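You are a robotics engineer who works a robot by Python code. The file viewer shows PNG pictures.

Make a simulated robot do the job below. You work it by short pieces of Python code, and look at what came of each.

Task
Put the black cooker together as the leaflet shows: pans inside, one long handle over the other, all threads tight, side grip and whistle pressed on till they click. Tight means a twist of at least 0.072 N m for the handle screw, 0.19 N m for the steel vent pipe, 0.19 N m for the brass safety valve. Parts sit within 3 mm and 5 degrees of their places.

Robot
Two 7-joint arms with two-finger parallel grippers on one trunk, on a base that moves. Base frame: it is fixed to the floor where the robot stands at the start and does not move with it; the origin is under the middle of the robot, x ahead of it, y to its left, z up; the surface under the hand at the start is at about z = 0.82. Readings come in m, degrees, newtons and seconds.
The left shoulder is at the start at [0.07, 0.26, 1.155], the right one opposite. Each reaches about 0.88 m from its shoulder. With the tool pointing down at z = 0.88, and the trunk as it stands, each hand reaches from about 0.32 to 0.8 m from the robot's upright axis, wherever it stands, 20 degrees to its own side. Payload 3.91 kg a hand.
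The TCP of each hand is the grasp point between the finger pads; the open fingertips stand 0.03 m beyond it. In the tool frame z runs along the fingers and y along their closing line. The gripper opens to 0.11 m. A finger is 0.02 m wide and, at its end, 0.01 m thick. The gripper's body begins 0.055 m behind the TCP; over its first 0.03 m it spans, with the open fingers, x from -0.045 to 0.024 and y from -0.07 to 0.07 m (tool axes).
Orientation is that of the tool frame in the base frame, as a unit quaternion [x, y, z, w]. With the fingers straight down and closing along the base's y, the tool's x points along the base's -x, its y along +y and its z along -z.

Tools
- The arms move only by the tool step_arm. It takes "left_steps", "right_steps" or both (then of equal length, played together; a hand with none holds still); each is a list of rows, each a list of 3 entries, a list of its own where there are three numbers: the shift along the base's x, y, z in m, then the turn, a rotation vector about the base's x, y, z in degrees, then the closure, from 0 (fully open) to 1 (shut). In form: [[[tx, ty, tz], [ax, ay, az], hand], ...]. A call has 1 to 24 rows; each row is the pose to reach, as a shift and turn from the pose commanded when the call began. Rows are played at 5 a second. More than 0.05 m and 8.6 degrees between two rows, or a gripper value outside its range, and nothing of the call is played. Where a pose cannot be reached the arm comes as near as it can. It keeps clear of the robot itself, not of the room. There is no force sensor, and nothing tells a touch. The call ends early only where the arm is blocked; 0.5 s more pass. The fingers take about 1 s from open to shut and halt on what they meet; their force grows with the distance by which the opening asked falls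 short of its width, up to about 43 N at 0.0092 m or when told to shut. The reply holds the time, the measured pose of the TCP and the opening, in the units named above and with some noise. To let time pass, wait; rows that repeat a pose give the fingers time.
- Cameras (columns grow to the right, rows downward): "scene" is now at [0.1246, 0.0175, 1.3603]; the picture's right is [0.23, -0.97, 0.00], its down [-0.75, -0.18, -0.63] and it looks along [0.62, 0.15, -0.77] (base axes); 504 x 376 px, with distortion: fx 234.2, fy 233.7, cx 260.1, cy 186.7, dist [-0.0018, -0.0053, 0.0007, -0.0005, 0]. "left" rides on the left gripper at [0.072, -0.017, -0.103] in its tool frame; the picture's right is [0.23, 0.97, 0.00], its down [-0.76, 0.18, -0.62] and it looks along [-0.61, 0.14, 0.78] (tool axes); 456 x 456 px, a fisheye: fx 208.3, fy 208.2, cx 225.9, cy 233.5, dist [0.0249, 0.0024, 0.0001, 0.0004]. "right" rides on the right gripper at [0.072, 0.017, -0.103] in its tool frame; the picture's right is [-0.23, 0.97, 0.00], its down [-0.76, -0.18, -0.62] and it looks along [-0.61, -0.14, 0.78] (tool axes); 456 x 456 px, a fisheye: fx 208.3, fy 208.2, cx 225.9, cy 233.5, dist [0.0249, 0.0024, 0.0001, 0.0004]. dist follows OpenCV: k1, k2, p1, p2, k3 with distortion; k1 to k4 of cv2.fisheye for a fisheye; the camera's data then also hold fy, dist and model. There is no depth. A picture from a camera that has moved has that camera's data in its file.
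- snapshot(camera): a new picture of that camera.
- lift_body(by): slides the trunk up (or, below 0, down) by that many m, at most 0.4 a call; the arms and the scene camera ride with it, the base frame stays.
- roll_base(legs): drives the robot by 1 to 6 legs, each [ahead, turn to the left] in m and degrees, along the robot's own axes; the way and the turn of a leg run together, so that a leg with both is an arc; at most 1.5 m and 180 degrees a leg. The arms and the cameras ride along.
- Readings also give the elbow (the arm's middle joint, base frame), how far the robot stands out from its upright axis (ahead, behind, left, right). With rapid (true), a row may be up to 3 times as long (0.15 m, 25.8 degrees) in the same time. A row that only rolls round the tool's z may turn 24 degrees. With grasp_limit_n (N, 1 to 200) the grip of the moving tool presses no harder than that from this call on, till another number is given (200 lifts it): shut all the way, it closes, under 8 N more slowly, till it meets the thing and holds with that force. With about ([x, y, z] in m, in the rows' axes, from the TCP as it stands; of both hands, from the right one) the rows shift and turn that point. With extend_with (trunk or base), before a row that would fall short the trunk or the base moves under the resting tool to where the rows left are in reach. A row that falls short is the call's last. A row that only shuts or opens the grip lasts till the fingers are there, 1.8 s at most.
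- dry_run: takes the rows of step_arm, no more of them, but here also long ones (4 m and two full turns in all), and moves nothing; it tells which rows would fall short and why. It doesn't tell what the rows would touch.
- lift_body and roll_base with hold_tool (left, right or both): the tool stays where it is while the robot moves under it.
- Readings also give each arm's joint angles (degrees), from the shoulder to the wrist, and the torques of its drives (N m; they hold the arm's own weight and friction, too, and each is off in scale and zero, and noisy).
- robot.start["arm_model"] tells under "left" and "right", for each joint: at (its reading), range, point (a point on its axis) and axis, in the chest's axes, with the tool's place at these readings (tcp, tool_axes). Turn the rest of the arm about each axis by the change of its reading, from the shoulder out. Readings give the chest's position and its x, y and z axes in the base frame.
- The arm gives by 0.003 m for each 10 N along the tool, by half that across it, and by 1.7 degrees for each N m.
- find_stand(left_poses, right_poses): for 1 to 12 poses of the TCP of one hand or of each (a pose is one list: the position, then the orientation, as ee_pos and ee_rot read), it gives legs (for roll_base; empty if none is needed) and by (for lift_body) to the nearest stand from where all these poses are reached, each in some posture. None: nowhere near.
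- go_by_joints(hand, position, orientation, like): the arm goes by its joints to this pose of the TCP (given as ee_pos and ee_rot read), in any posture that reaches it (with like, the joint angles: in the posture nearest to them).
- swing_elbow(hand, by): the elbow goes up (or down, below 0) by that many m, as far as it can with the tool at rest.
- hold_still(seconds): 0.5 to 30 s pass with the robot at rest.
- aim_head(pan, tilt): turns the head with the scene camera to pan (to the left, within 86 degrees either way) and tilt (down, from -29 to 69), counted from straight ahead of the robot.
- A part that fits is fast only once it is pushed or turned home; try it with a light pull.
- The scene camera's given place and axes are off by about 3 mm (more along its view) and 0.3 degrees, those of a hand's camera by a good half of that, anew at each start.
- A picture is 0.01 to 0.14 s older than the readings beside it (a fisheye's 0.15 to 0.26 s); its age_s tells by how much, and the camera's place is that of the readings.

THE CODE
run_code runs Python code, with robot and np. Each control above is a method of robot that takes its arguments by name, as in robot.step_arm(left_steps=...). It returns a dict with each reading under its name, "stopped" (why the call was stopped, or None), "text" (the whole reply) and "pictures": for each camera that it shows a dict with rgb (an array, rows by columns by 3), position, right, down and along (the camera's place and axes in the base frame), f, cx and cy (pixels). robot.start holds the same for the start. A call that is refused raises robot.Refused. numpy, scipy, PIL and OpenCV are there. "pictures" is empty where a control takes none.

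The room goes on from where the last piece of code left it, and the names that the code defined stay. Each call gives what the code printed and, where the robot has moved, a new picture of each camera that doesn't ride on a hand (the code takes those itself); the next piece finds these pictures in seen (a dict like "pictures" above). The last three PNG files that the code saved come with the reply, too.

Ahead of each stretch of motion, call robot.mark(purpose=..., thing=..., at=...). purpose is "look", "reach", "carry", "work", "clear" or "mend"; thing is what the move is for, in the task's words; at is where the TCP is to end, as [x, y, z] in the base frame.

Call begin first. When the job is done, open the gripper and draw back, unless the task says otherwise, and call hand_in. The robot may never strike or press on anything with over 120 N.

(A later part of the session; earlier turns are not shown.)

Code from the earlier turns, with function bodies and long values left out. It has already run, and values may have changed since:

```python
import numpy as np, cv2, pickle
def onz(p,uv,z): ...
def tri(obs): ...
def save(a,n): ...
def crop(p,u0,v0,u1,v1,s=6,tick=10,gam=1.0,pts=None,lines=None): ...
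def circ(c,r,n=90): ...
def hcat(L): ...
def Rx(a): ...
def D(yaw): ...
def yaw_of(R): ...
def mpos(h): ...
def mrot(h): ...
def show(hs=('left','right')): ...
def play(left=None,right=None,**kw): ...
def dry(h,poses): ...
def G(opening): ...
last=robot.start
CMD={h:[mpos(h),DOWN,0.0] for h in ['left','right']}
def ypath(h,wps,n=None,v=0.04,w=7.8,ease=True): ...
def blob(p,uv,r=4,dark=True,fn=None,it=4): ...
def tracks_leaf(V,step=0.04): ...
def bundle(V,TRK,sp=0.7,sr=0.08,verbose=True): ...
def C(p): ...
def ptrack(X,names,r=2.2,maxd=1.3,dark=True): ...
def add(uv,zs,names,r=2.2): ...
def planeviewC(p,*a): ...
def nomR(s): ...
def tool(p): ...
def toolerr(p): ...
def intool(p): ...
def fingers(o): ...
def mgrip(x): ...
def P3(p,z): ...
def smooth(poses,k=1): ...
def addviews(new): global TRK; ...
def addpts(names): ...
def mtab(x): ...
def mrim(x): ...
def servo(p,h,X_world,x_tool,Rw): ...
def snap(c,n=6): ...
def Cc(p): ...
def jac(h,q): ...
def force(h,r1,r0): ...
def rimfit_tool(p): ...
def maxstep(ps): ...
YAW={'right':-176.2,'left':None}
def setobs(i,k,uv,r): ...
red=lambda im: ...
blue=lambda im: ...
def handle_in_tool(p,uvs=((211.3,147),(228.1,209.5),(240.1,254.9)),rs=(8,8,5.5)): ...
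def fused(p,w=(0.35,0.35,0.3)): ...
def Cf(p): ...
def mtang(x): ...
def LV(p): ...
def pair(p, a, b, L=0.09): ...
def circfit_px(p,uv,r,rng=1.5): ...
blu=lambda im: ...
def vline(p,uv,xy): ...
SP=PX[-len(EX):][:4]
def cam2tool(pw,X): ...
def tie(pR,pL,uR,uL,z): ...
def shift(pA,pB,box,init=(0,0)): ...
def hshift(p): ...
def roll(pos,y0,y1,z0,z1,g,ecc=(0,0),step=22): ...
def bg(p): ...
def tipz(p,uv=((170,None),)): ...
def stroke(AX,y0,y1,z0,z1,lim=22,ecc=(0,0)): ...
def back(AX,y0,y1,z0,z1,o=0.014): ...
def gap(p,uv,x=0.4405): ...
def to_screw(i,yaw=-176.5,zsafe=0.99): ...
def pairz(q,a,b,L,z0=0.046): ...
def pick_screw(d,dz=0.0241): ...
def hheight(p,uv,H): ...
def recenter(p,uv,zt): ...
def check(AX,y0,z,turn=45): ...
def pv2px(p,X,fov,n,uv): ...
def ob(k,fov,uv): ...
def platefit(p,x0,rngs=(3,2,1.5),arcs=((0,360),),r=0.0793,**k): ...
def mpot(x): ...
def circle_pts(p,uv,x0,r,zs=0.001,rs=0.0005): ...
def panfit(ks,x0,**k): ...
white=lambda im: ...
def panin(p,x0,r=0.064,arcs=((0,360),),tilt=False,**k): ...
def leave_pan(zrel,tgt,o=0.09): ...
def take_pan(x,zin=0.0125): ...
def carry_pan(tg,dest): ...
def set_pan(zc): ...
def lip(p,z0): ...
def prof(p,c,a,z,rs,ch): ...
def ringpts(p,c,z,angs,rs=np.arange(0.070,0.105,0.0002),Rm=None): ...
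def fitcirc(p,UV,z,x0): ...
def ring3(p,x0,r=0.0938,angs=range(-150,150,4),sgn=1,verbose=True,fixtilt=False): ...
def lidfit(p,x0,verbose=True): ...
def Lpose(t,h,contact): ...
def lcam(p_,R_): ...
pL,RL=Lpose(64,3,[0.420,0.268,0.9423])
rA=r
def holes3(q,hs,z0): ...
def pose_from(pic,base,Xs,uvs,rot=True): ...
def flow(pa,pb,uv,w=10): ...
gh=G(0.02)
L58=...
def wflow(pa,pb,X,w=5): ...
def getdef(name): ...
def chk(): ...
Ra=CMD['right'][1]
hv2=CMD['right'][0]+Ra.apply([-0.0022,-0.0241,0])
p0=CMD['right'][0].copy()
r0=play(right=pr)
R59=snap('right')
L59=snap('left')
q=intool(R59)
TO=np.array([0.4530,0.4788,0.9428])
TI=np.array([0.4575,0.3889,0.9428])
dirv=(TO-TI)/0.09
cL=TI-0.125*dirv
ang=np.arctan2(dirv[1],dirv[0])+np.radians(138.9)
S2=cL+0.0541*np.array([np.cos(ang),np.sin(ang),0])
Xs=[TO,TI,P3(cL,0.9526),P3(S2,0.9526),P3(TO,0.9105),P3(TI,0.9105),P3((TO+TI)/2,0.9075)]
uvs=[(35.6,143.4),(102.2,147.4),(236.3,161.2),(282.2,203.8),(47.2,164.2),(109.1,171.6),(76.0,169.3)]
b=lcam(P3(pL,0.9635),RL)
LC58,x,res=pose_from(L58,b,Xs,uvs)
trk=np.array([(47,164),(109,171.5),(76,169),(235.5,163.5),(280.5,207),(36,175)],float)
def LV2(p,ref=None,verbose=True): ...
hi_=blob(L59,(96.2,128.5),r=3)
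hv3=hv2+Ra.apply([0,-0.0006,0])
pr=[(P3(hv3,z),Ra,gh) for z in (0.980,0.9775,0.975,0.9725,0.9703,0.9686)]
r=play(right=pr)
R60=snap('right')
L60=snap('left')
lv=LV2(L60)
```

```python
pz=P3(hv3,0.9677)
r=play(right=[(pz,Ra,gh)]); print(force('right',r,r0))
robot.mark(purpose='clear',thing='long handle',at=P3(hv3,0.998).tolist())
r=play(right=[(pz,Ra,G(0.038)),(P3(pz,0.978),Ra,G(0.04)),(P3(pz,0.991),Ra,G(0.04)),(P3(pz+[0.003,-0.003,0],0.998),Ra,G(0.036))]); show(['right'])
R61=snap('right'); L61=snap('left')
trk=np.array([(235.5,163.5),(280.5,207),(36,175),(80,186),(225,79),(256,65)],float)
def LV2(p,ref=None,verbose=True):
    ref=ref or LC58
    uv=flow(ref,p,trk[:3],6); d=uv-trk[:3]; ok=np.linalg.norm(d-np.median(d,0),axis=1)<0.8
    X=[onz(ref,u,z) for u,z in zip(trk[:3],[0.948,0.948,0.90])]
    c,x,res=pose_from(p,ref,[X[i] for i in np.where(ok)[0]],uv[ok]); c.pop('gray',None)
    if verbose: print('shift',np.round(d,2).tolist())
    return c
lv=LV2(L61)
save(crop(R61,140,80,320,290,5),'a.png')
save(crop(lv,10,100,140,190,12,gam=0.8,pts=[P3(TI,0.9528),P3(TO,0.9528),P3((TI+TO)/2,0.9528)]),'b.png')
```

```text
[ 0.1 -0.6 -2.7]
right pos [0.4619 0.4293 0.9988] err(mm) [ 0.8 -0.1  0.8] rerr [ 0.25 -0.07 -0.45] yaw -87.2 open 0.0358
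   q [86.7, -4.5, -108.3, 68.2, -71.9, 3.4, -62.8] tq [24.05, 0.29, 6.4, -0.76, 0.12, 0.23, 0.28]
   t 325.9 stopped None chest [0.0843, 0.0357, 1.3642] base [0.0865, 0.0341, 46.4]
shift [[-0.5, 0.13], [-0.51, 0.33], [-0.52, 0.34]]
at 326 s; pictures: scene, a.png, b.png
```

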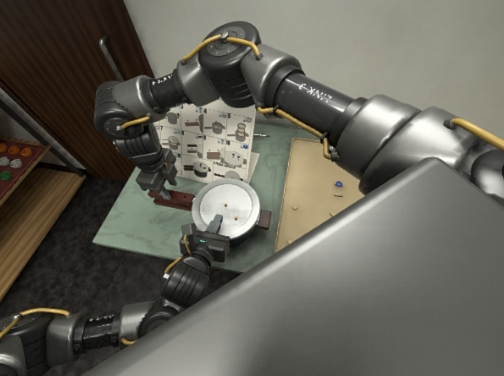

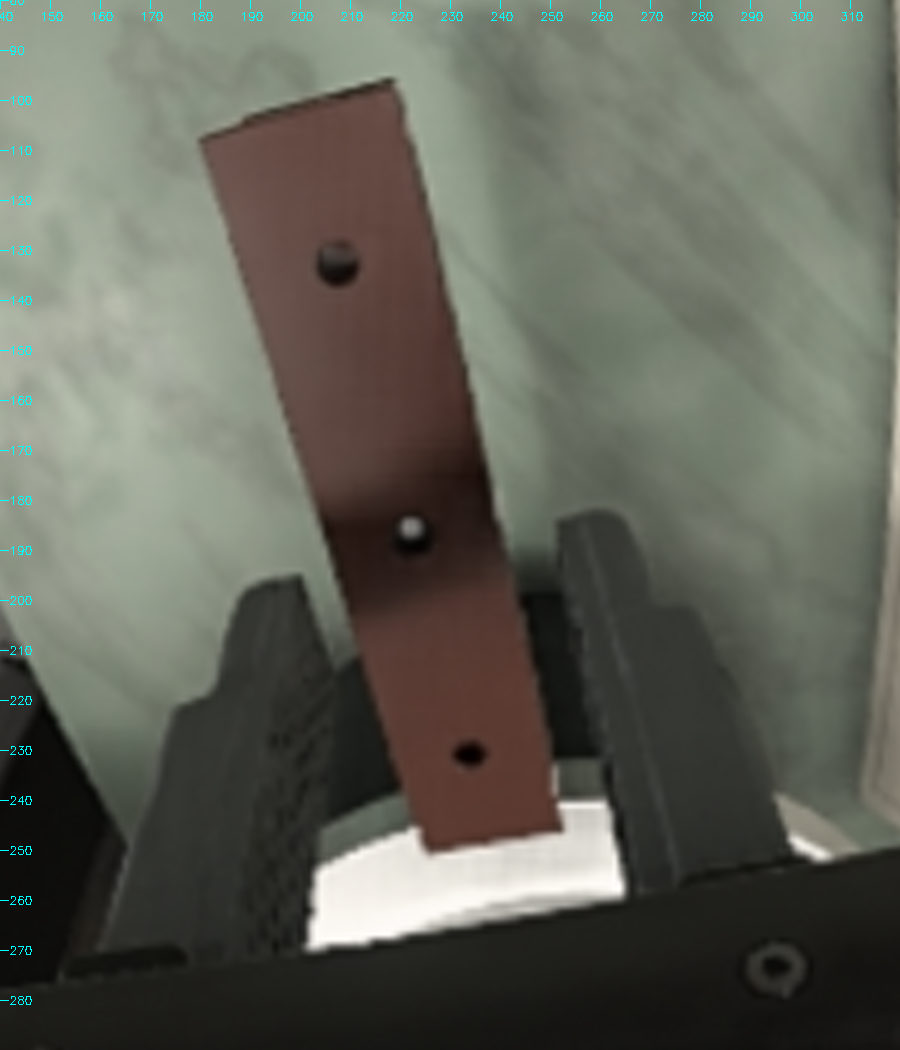

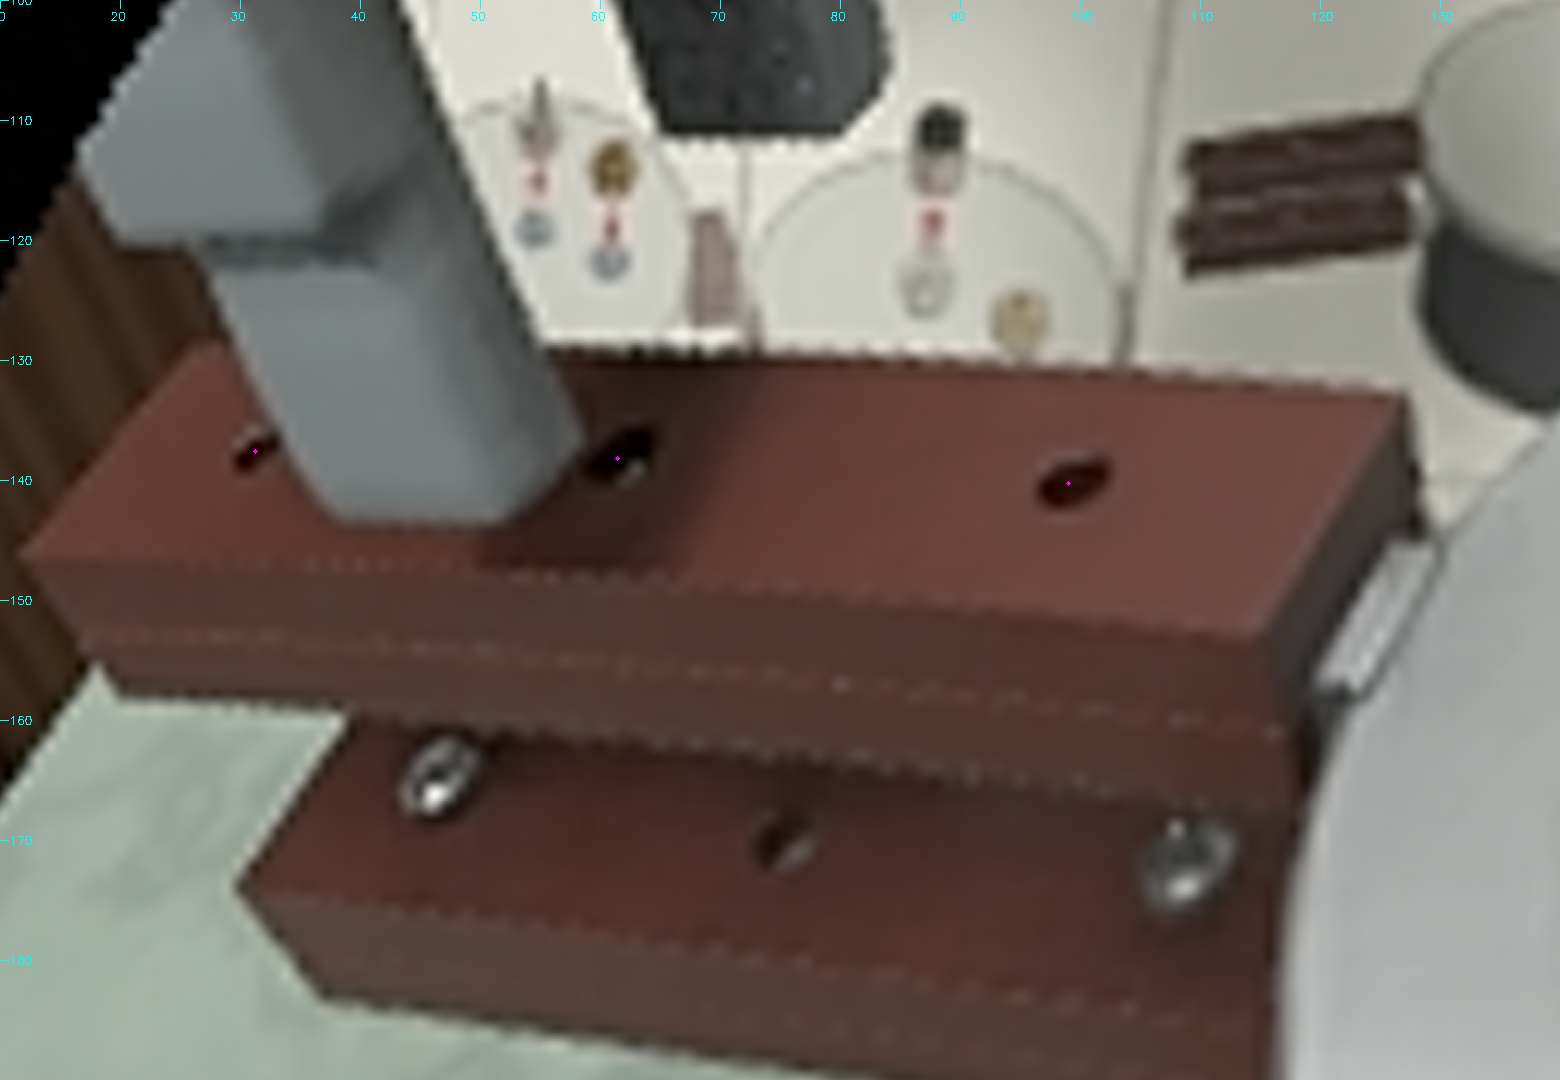

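```python
q=intool(R61)
Xh,a_=holes3(q,[(207.4,132.3),(222.3,187.3),(233.7,230.6)],0.045); print(np.round(Xh,4),a_)
HOc=CMD['right'][0]+CMD['right'][1].apply(Xh[0]); HIc=CMD['right'][0]+CMD['right'][1].apply(Xh[2]); print(HOc,HIc)
def to_screw2(i,yaw=-86.5,pre=[]):
    y0=YAW['right']; p0=CMD['right'][0].copy(); sp=np.array(SP[i])+[0.0,0.0,0]
    W=[(np.array([0.53,0.335,1.008]),y0+0.25*(yaw-y0),G(0.02)),(np.array([0.67,0.05,0.99]),y0+0.7*(yaw-y0),G(0.016)),(P3(sp+[-0.012,0.015,0],0.925),yaw,G(0.016)),(P3(sp,0.892),yaw,G(0.016))]
    pr,yw=ypath('right',pre+W,v=0.042); pr=smooth(pr); print(len(pr),maxstep(pr)); d=dry('right',pr); print(d)
    assert d=='every row is in reach'
    robot.mark(purpose='reach',thing='handle screw',at=[float(SP[i][0]),float(SP[i][1]),0.87])
    play(right=pr); YAW['right']=yw; show(['right'])
to_screw2(2)
R62=snap('right',8)
save(crop(intool(R62),170,130,290,230,9,gam=0.8,pts=[[0,0,0.0455]]),'a.png')
save(crop(R62,60,40,400,300,4,gam=0.8),'b.png')
```

```text
[[ 0.0487 -0.0033  0.0442]
 [ 0.0034 -0.0035  0.0442]
 [-0.0413 -0.0037  0.0442]] 0.27132874282273967
[0.4550746 0.4778737 0.9538035] [0.45967295 0.38799125 0.9538035 ]
19 (np.float64(0.042), 0.0)
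every row is in reach
right pos [ 0.8437 -0.1575  0.8923] err(mm) [-0.7 -1.8  0.3] rerr [ 0.24  0.09 -0.42] yaw -86.9 open 0.0157
   q [75.5, 69.2, -123.1, 65.0, -44.4, 13.2, -134.0] tq [13.72, 6.35, 4.45, -2.4, 0.12, 0.11, 0.27]
   t 330.3 stopped None chest [0.0847, 0.0351, 1.3676] base [0.0865, 0.0341, 46.4]
at 330 s; pictures: scene, a.png, b.png
```

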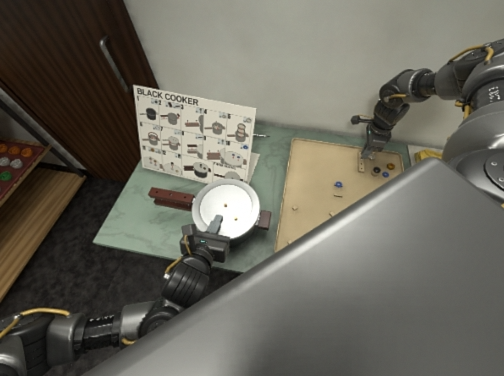

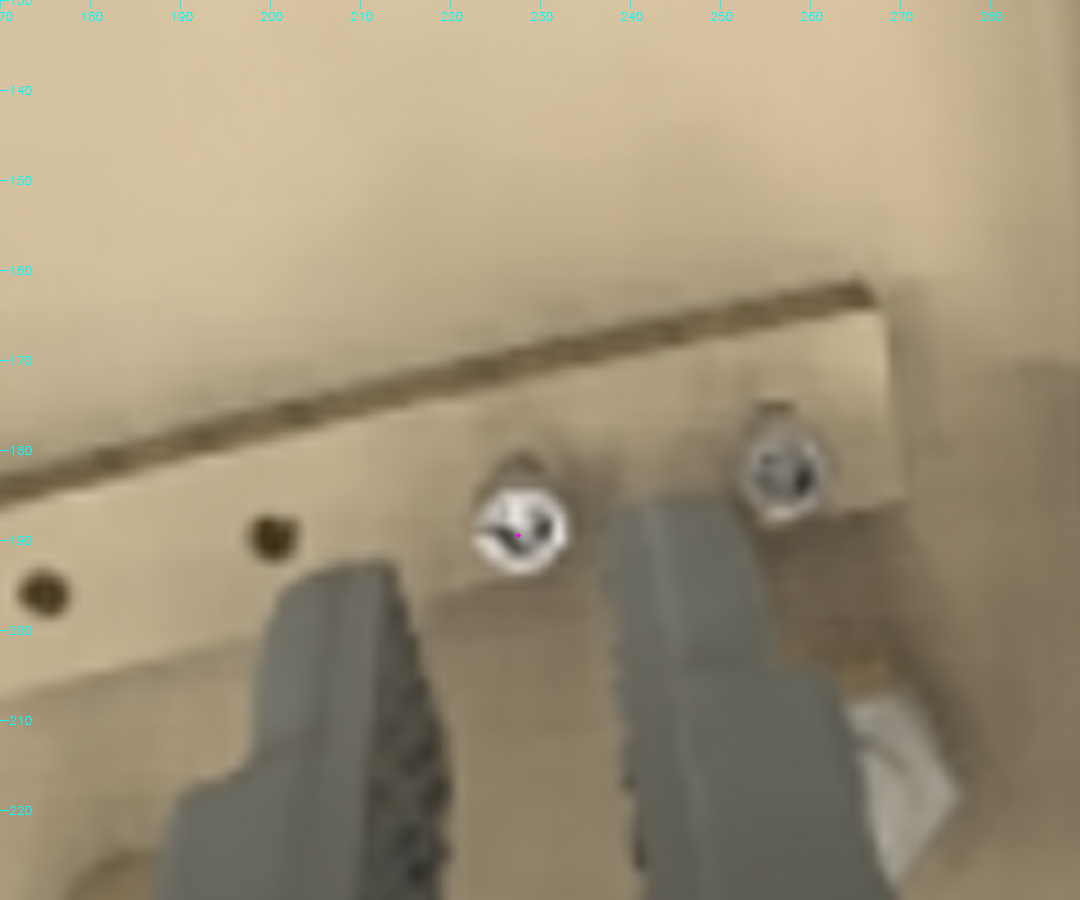

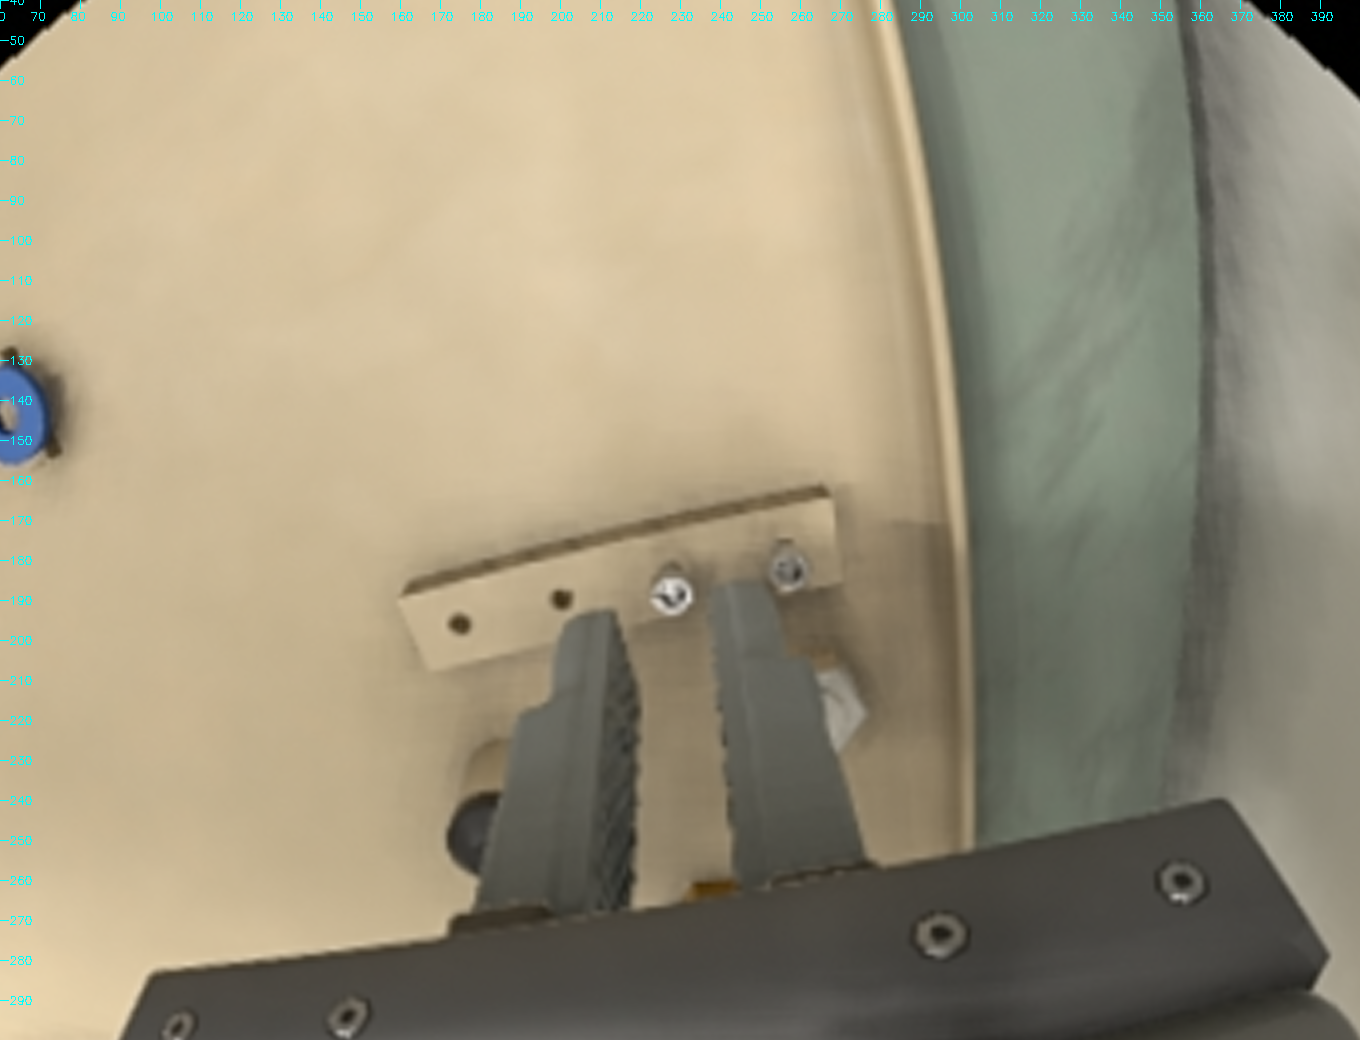

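```python
q=intool(R62)
print(pairz(q,(227.8,188.6),(257.0,182.3),0.024)*1e3,pairz(q,blob(R62,(174.8,196),3),blob(R62,(200.3,189.8),3),0.024)*1e3)
d=onz(q,(227.8,188.6),0.0455); print(d*1e3)
def pick_screw2(d,dest,dz=0.0241):
    Rr=CMD['right'][1]; tgt=CMD['right'][0]+Rr.apply([d[0],d[1],d[2]-dz]); print(tgt); z=CMD['right'][0][2]
    pr=[(P3(tgt,z+f*(tgt[2]-z)),Rr,G(0.014)) for f in (0.25,0.6,0.88,1)]+[(tgt,Rr,1.0)]*2
    play(right=pr,grasp_limit_n=30); print(last['right_opening'],last['clock'])
    robot.mark(purpose='carry',thing='handle screw',at=list(map(float,dest)))
    y=YAW['right']
    play(right=[(P3(tgt,z),D(y+dy),1.0) for z,dy in ((0.876,0),(0.886,0),(0.90,1.0),(0.918,4))]); YAW['right']=y+4
    print(last['right_opening'])
pick_screw2(d,P3(HIc,0.984))
R63=snap('right',8)
save(crop(intool(R63),200,170,260,225,14,gam=0.8,lines=[circ([0,0,0.0245],0.004),circ([0,0,0.0435],0.0022)]),'a.png')
```

```text
[ 0.46390969  0.35653992 45.89243124] [  0.07577775 -47.98447502  55.89215598]
[ 0.65341969  0.39510338 45.5       ]
[ 0.84477994 -0.15503724  0.8706    ]
0.0081 332.1
0.0081
at 333 s; pictures: scene, a.png
```

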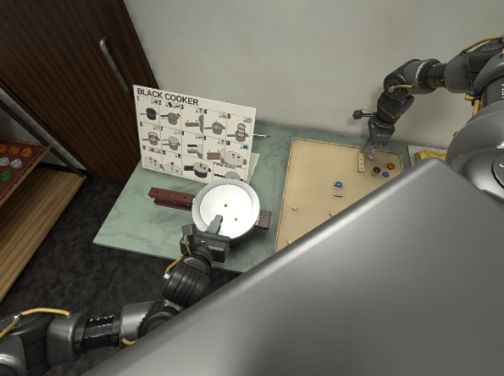

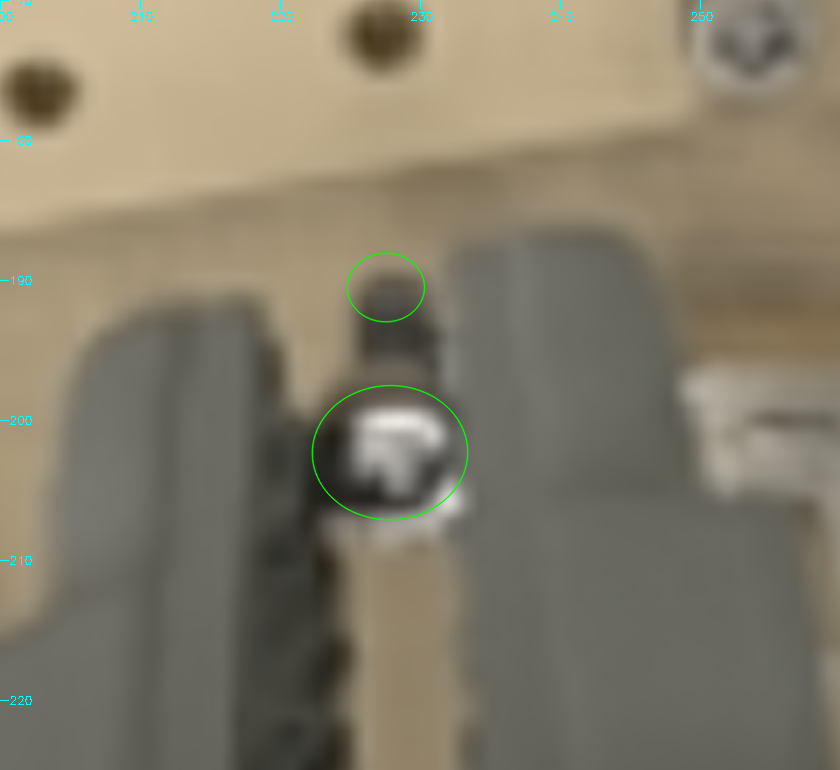

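```python
hvI=P3(HIc,1.008)
pr,yr=ypath('right',[(np.array([0.79,-0.115,0.975]),-72,None),(np.array([0.64,0.08,1.03]),-42,None),(np.array([0.53,0.30,1.04]),-10,None),(P3(HIc+[0.006,-0.004,0],1.03),2,None),(hvI,3,None)],v=0.04)
pr=smooth(pr); print(len(pr),maxstep(pr)); d_=dry('right',pr); print(d_)
if d_=='every row is in reach':
    play(right=pr); YAW['right']=yr; show(['right','left'])
    R64=snap('right',8);L64=snap('left',8); lv=LV2(L64)
    save(hcat([crop(R64,200,165,260,225,12,gam=0.7),crop(lv,65,95,125,155,12,gam=0.7,pts=[P3(TI,0.9528)])]),'a.png')
    print(dry('right',roll(hvI,3,-326,0.985,0.985,1.0)))
```

```text
20 (np.float64(0.039), 5.0)
every row is in reach
right pos [0.4599 0.3878 1.0065] err(mm) [ 0.2 -0.2 -1.5] rerr [-0.12  0.34 -0.02] yaw 3.0 open 0.0081
   q [90.6, 1.0, -111.6, 83.3, -68.5, 3.3, -143.9] tq [22.86, 1.34, 6.94, -0.9, 0.3, 0.09, 0.28]
left pos [0.3972 0.2663 0.9637] err(mm) [-0.3 -0.5  3.2] rerr [ 0.26 -0.83 -0.15] yaw -177.6 open 0.0003
   q [41.1, 14.6, -115.9, 112.9, 57.5, -50.2, -154.7] tq [11.22, 0.02, 3.22, 4.64, 0.1, -0.28, 0.08]
   t 337.9 stopped None chest [0.0848, 0.035, 1.3658] base [0.0865, 0.0341, 46.4]
shift [[-0.17, 0.03], [-0.31, 0.31], [-0.38, 0.1]]
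right hand would fall short: row 15 (row 15: joint 5, 7 at its end (1 is at the shoulder); short by 0.001 m and 3.0 degrees; another posture of the arm reaches the last pose; with extend_with the robot looks for a place from which the rows are in reach)
at 338 s; pictures: scene, a.png
```

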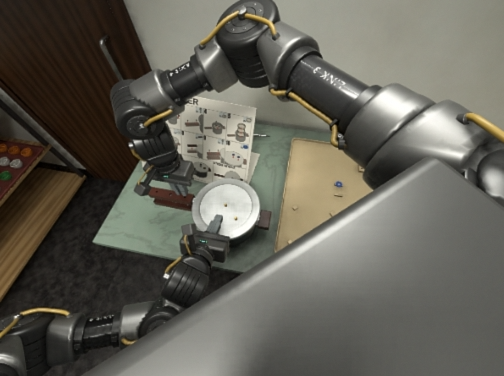

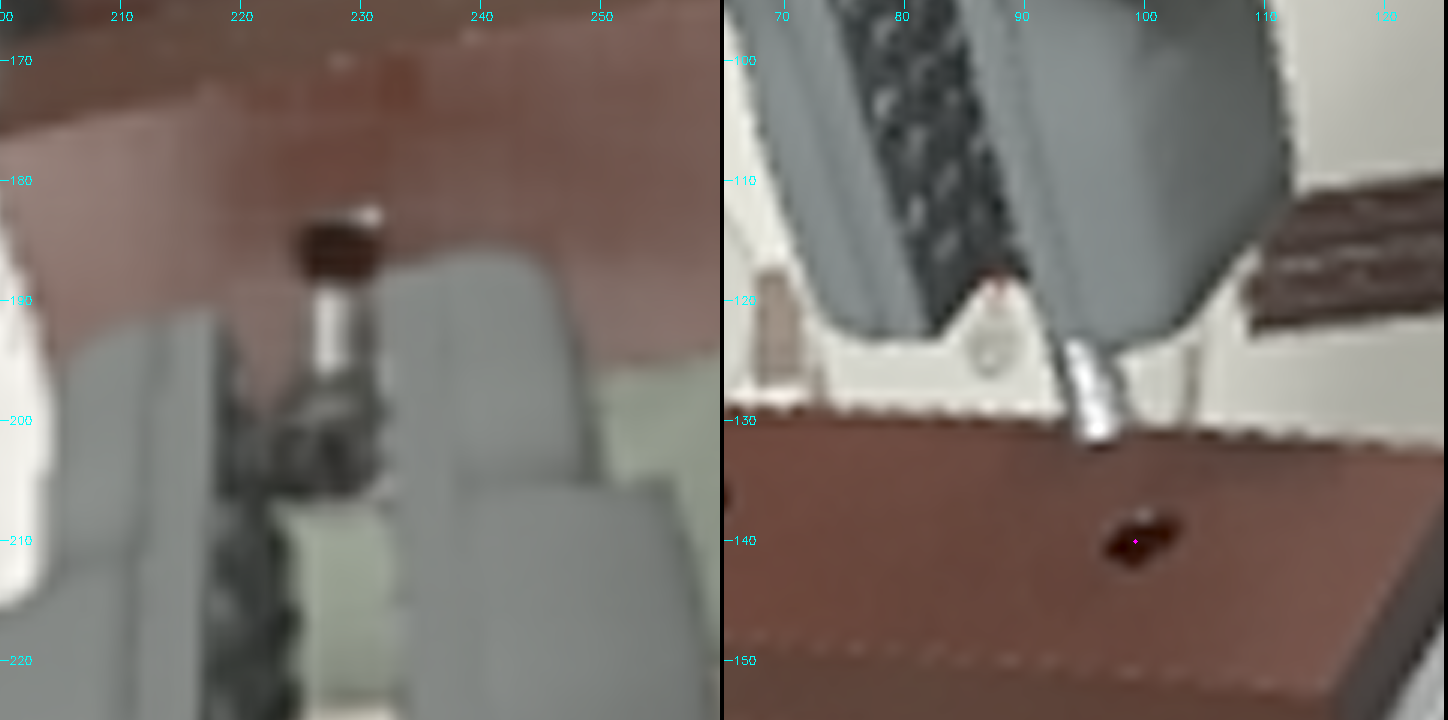

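```python
pR,Hh=tie(Cf(R64),lv,(228.3,185.4),(99.6,139.9),0.9528); print(Hh,pR['position']-Cf(R64)['position'])
X,e=tri([(pR,(228.1,191.3)),(lv,(96.6,130.8))]); off=X-Hh; print((off*1e3).round(2),e,(cam2tool(pR,X)*1e3).round(2),'hole in tool',(cam2tool(pR,Hh)*1e3).round(2))
q=intool(R64); print('mono',(onz(q,(228.1,191.3),0.043)*1e3).round(2),(onz(q,(228.3,185.4),0.0537)*1e3).round(2),(onz(q,(227.8,203.2),0.0235)*1e3).round(2))
```

```text
[0.45777588 0.3886652  0.9528    ] [-2.46116165e-03  7.18529917e-05  0.00000000e+00]
[-0.31 -0.15 11.08] [0.36, 0.33] [-0.44  0.46 43.34] hole in tool [-0.8   0.61 54.42]
mono [-0.54  0.33 43.  ] [-0.46  0.67 53.7 ] [-0.11 -0.05 23.5 ]
at 338 s; pictures: none, as the robot has not moved
```

```python
r0=last; p0=CMD['right'][0].copy(); Rn=CMD['right'][1]
pa=p0-off; pb=p0-off*[0.9,1.3,0]
pr=[(P3(pa,z),Rn,1.0) for z in (1.003,0.998,0.995,0.993)]+[(P3(pb,z),Rn,1.0) for z in (0.990,0.987,0.985,0.984)]
play(right=pr); show(['right']); print(force('right',last,r0),force('left',last,r0))
R65=snap('right',6);L65=snap('left',8); lv=LV2(L65)
save(hcat([crop(R65,200,170,260,230,12,gam=0.7),crop(lv,65,105,125,165,12,gam=0.7,pts=[P3(TI,0.9528)])]),'a.png')
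```

```text
right pos [0.4595 0.3888 0.9833] err(mm) [-0.4  0.6 -0.7] rerr [-0.12  0.34 -0.02] yaw 3.0 open 0.0081
   q [88.1, 0.3, -113.1, 81.1, -66.8, 1.9, -145.1] tq [22.51, 0.25, 5.96, -0.77, 0.07, 0.3, 0.25]
   t 339.8 stopped None chest [0.0846, 0.0353, 1.3658] base [0.0865, 0.0341, 46.4]
[-0.7 -1.1 -0.6] [ 2.  -0.1 -1. ]
shift [[0.06, 0.13], [0.08, 0.49], [-0.34, 0.18]]
at 340 s; pictures: scene, a.png
```

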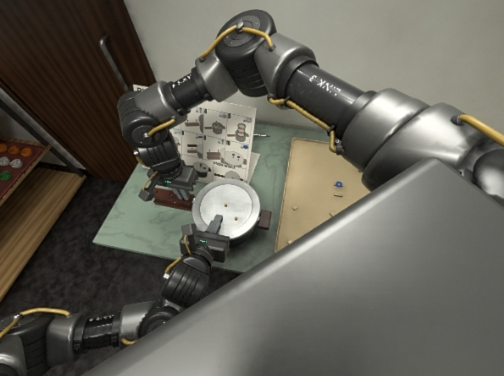

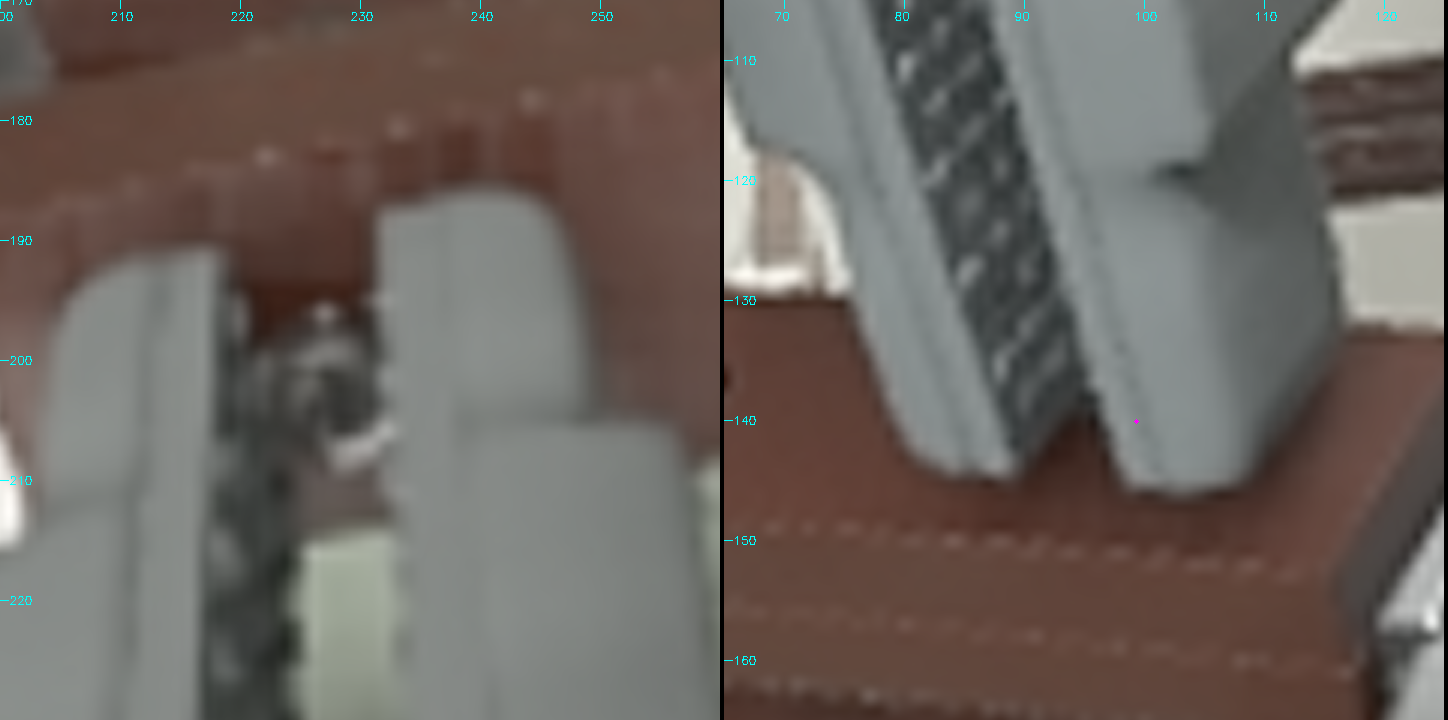

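```python
robot.mark(purpose='work',thing='handle screw',at=[0.4595,0.388,0.982])
AX=CMD['right'][0].copy()
play(right=roll(AX,3,-308,0.9837,0.9828,1.0),grasp_limit_n=200); YAW['right']=-308; print(mpos('right'),last['right_opening'],last['right_joint angles'],last['right_joint torques'],force('left',last,r0))
back(AX,-308,24,0.9833,0.9833,o=0.013); La=snap('left',8); Ra_=snap('right',6); lv=LV2(La)
save(hcat([crop(Ra_,205,180,255,220,14,gam=0.7),crop(lv,75,118,125,158,14,gam=0.7,pts=[P3(Hh,0.9528),P3(Hh,0.9568),P3(Hh,0.9608)])]),'a.png')
```

```text
[0.4607 0.3889 0.9822] 0.0081 [82.9, 1.5, -104.1, 78.5, -74.8, -4.2, 162.0] [21.39, 0.56, 6.44, -0.4, 0.18, 0.2, 0.25] [-0.1 -0.2 -0.4]
back [0.4605 0.3884 0.9822] tq7 0.27
shift [[-0.24, -0.04], [-0.35, -0.06], [-0.32, -0.01]]
at 347 s; pictures: scene, a.png
```

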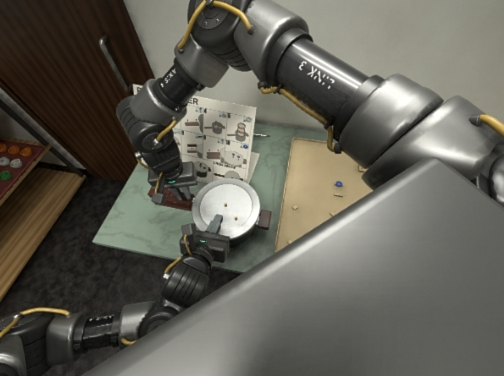

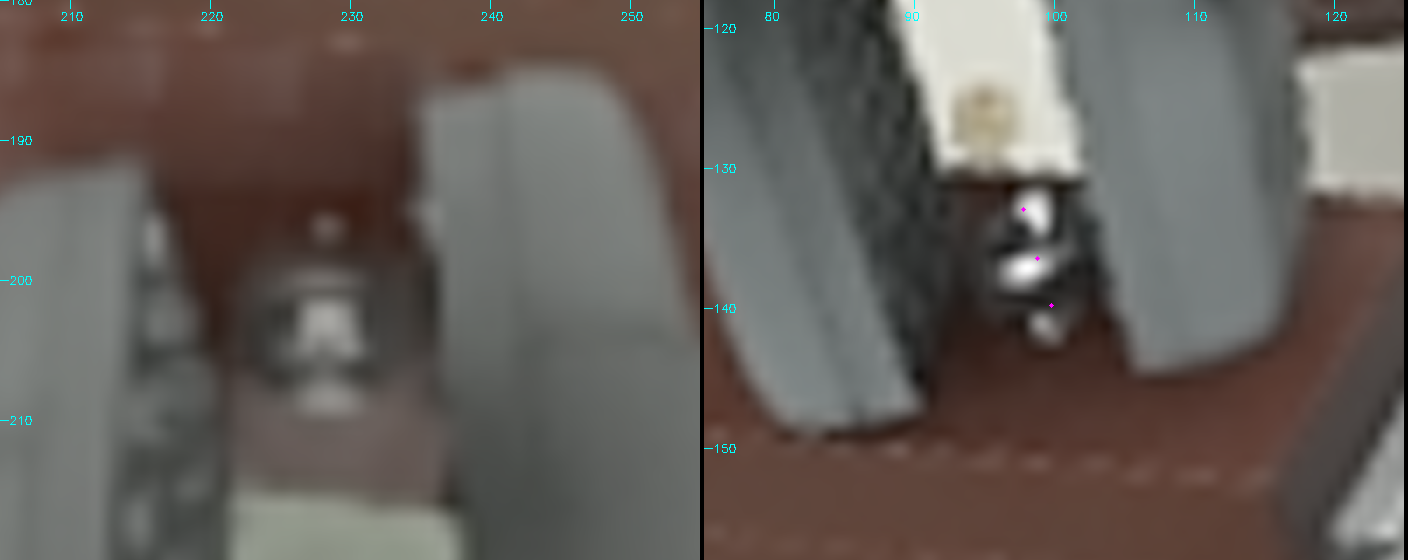

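```python
def stroke(AX,y0,y1,z0,z1,lim=200,ecc=(0,0),ease=False):
    R0_=D(y0); p=P3(AX,z0)
    pr=[(p,R0_,G(0.012)),(p,R0_,1.0),(p,R0_,1.0)]+roll(AX,y0,y1,z0,z1,1.0,ecc)
    play(right=pr,grasp_limit_n=lim); YAW['right']=y1
    print('stroke end',mpos('right'),'yaw err %.2f'%((yaw_of(mrot('right'))-y1+180)%360-180),'open',last['right_opening'],'q7',last['right_joint angles'][6],'tq',last['right_joint torques'],last['clock'])
AX=recenter(Ra_,(228.3,202.6),0.0238)
stroke(AX,24,-308,0.9829,0.9823)
back(AX,-308,24,0.9827,0.9827,o=0.013); Lb=snap('left',8)
stroke(AX,24,-308,0.9824,0.982)
back(AX,-308,24,0.9825,0.9825,o=0.013); Lc=snap('left',8); Rc=snap('right',6); lv=LV2(Lc)
save(hcat([crop(Rc,205,180,255,220,12,gam=0.7)]+[crop(LV2(p,verbose=False),86,126,112,152,18,gam=0.7,pts=[P3(Hh,0.9528),P3(Hh,0.9568),P3(Hh,0.9608)]) for p in (La,Lb,Lc)]),'a.png')
```

```text
off [ 0.12  0.37 23.8 ]
stroke end [0.4585 0.3891 0.9824] yaw err -0.31 open 0.0077 q7 162.3 tq [22.31, 1.05, 6.01, -0.96, 0.05, -0.15, 0.21] 351.9
back [0.4584 0.3889 0.9827] tq7 0.29
stroke end [0.459  0.3892 0.9824] yaw err -0.46 open 0.008 q7 161.3 tq [22.62, 0.14, 6.59, 0.53, 0.27, 0.36, 0.26] 360.4
back [0.4587 0.3892 0.9828] tq7 0.28
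shift [[0.02, 0.29], [-0.02, 0.45], [-0.12, 0.19]]
at 365 s; pictures: scene
```

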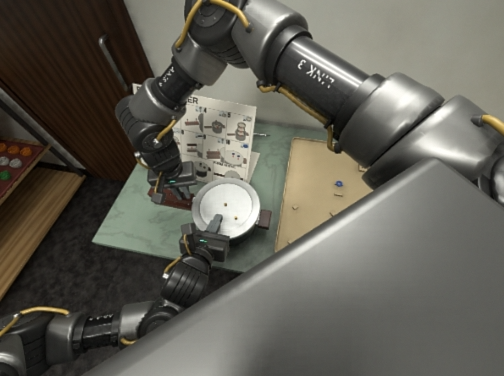

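```python
ims=[crop(Rc,205,180,255,220,12,gam=0.7)]+[crop(LV2(p,verbose=False),86,126,112,152,18,gam=0.7,pts=[P3(Hh,0.9528),P3(Hh,0.9568),P3(Hh,0.9608)]) for p in (La,Lb,Lc)]
print([np.array(i).shape for i in ims])
save(hcat(ims[:1]),'a.png'); save(hcat(ims[1:]),'b.png')
```

```text
[(480, 600, 3), (468, 468, 3), (468, 468, 3), (468, 468, 3)]
at 365 s; pictures: a.png, b.png
```

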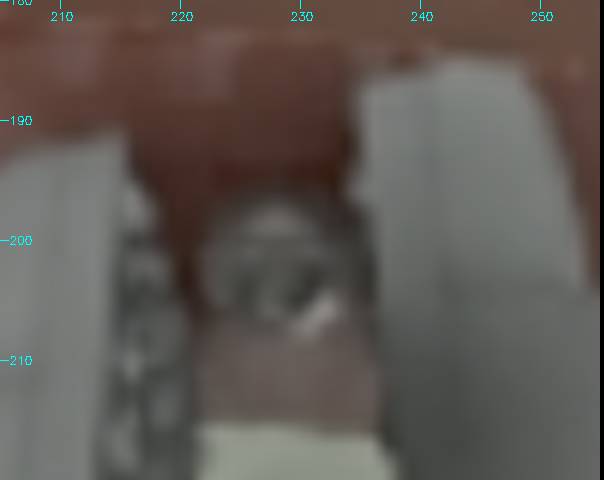

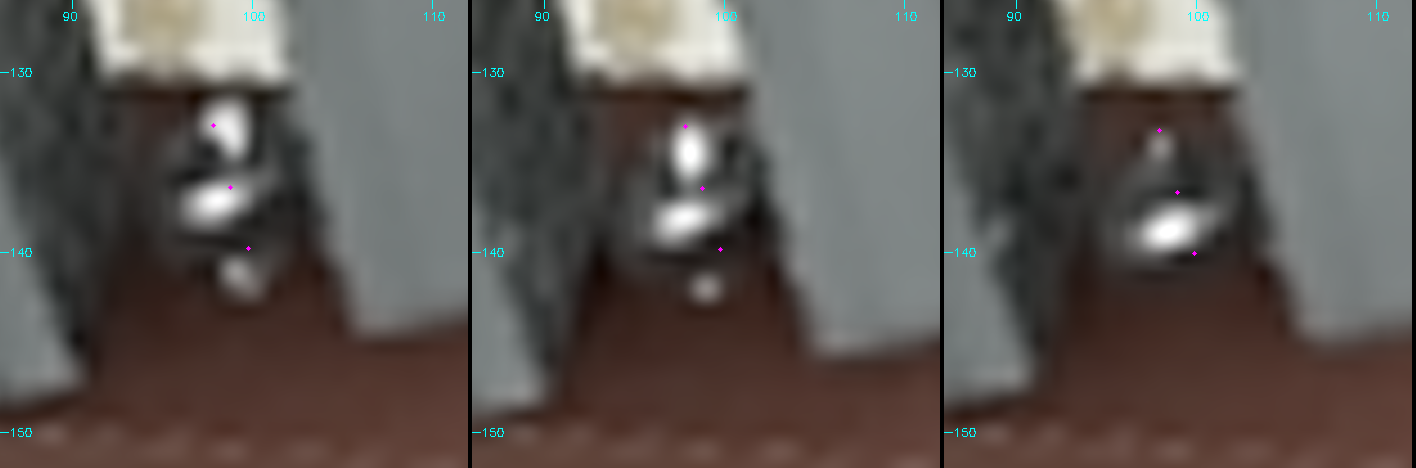

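```python
AX=recenter(Rc,(228.2,202.2),0.0243)
stroke(AX,24,-308,0.9822,0.9818)
back(AX,-308,24,0.9824,0.9824,o=0.013); Ld=snap('left',8); Rd=snap('right',6); lv=LV2(Ld)
ims=[crop(Rd,205,180,255,220,12,gam=0.7)]+[crop(LV2(p,verbose=False),86,126,112,152,18,gam=0.7,pts=[P3(Hh,0.9528),P3(Hh,0.9568),P3(Hh,0.9608)]) for p in (Lc,Ld)]
save(hcat(ims),'c.png')
```

```text
off [ 0.18  0.32 24.3 ]
stroke end [0.459  0.3893 0.9824] yaw err -0.56 open 0.0077 q7 161.9 tq [20.91, -0.29, 6.14, -0.26, -0.03, 0.29, 0.22] 369.3
back [0.4586 0.3892 0.9826] tq7 0.19
shift [[-0.13, 0.28], [-0.18, 0.4], [-0.27, 0.27]]
at 374 s; pictures: scene, c.png
```

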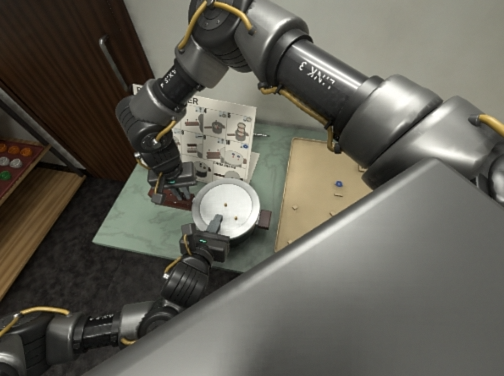

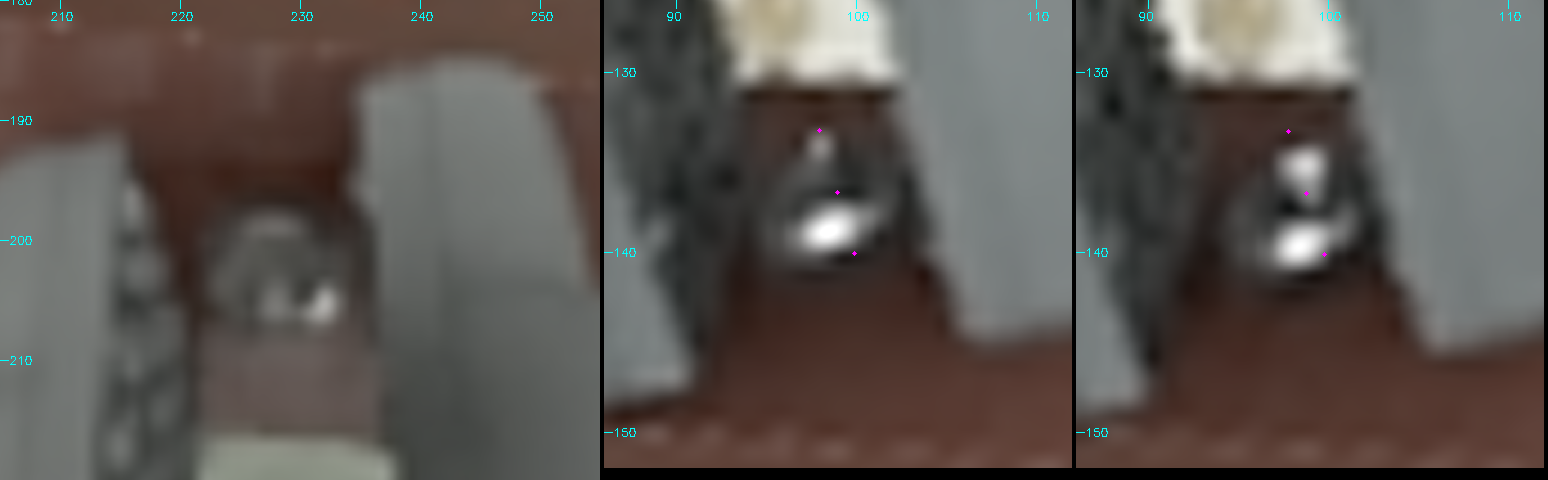

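```python
AX=recenter(Rd,(228.0,201.6),0.0250); z=0.9820
def regrip(AX,y,z):
    play(right=[(P3(AX,z),D(y),G(0.012)),(P3(AX,z),D(y),1.0),(P3(AX,z),D(y),1.0)],grasp_limit_n=200)
def twist(AX,y0,turn,z0,z1=None):
    z1=z0 if z1 is None else z1
    tail=[turn-7,turn-2,turn]
    n=max(int(np.ceil((turn-7)/22)),1); angs=[(turn-7)*(i+1)/n for i in range(n-1)]+tail
    play(right=[(P3(AX,z0+(z1-z0)*a/turn),D(y0-a),1.0) for a in angs]); YAW['right']=y0-turn
    t7=last['right_joint torques'][6]
    print('yaw',YAW['right'],mpos('right'),'yaw err %.2f'%((yaw_of(mrot('right'))-YAW['right']+180)%360-180),last['right_opening'],last['right_joint torques'])
    return t7
regrip(AX,24,z)
for i in range(3):
    t7=twist(AX,YAW['right'],110,z)
    if t7>0.32: break
Le=snap('left',8); lv=LV2(Le)
save(crop(lv,60,110,140,165,12,gam=0.7,pts=[P3(Hh,0.9528),P3(Hh,0.9568),P3(Hh,0.9608)]),'a.png')
```

```text
off [ 0.31  0.21 25.  ]
yaw -86 [0.4596 0.3886 0.9809] yaw err -0.19 0.0076 [20.77, 0.26, 6.4, -0.52, 0.21, 0.41, 0.24]
yaw -196 [0.4586 0.3881 0.9823] yaw err -0.44 0.0075 [21.91, 0.71, 6.31, -1.01, 0.03, -0.06, 0.33]
shift [[-0.32, -0.12], [-0.32, 0.07], [-0.47, 0.12]]
at 378 s; pictures: scene, a.png
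```

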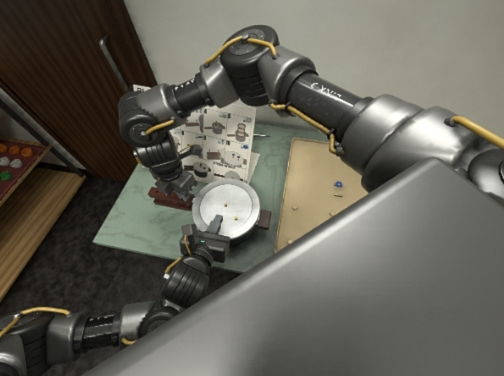

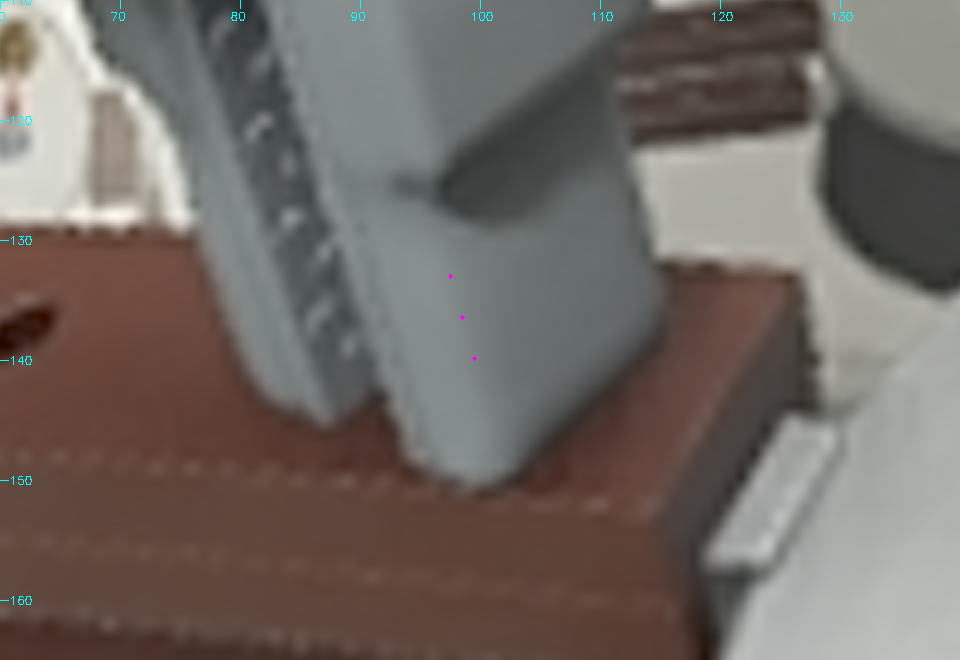

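```python
def tq(h='right',n=8):
    T=[]
    for i in range(n):
        s=robot.snapshot(camera='scene')
        if h+'_joint torques' not in s: print(s.keys()); return None
        T.append(s[h+'_joint torques'])
    T=np.array(T); return T.mean(0).round(3),T[:,6]
print(tq())
twist(AX,YAW['right'],45,z); print(tq())
```

```text
dict_keys(['stopped', 'text', 'taken', 'pictures'])
None
yaw -241 [0.4591 0.3886 0.9814] yaw err -0.08 0.0076 [21.31, 0.22, 6.0, 0.48, -0.26, 0.73, 0.31]
dict_keys(['stopped', 'text', 'taken', 'pictures'])
None
at 379 s; pictures: scene
```

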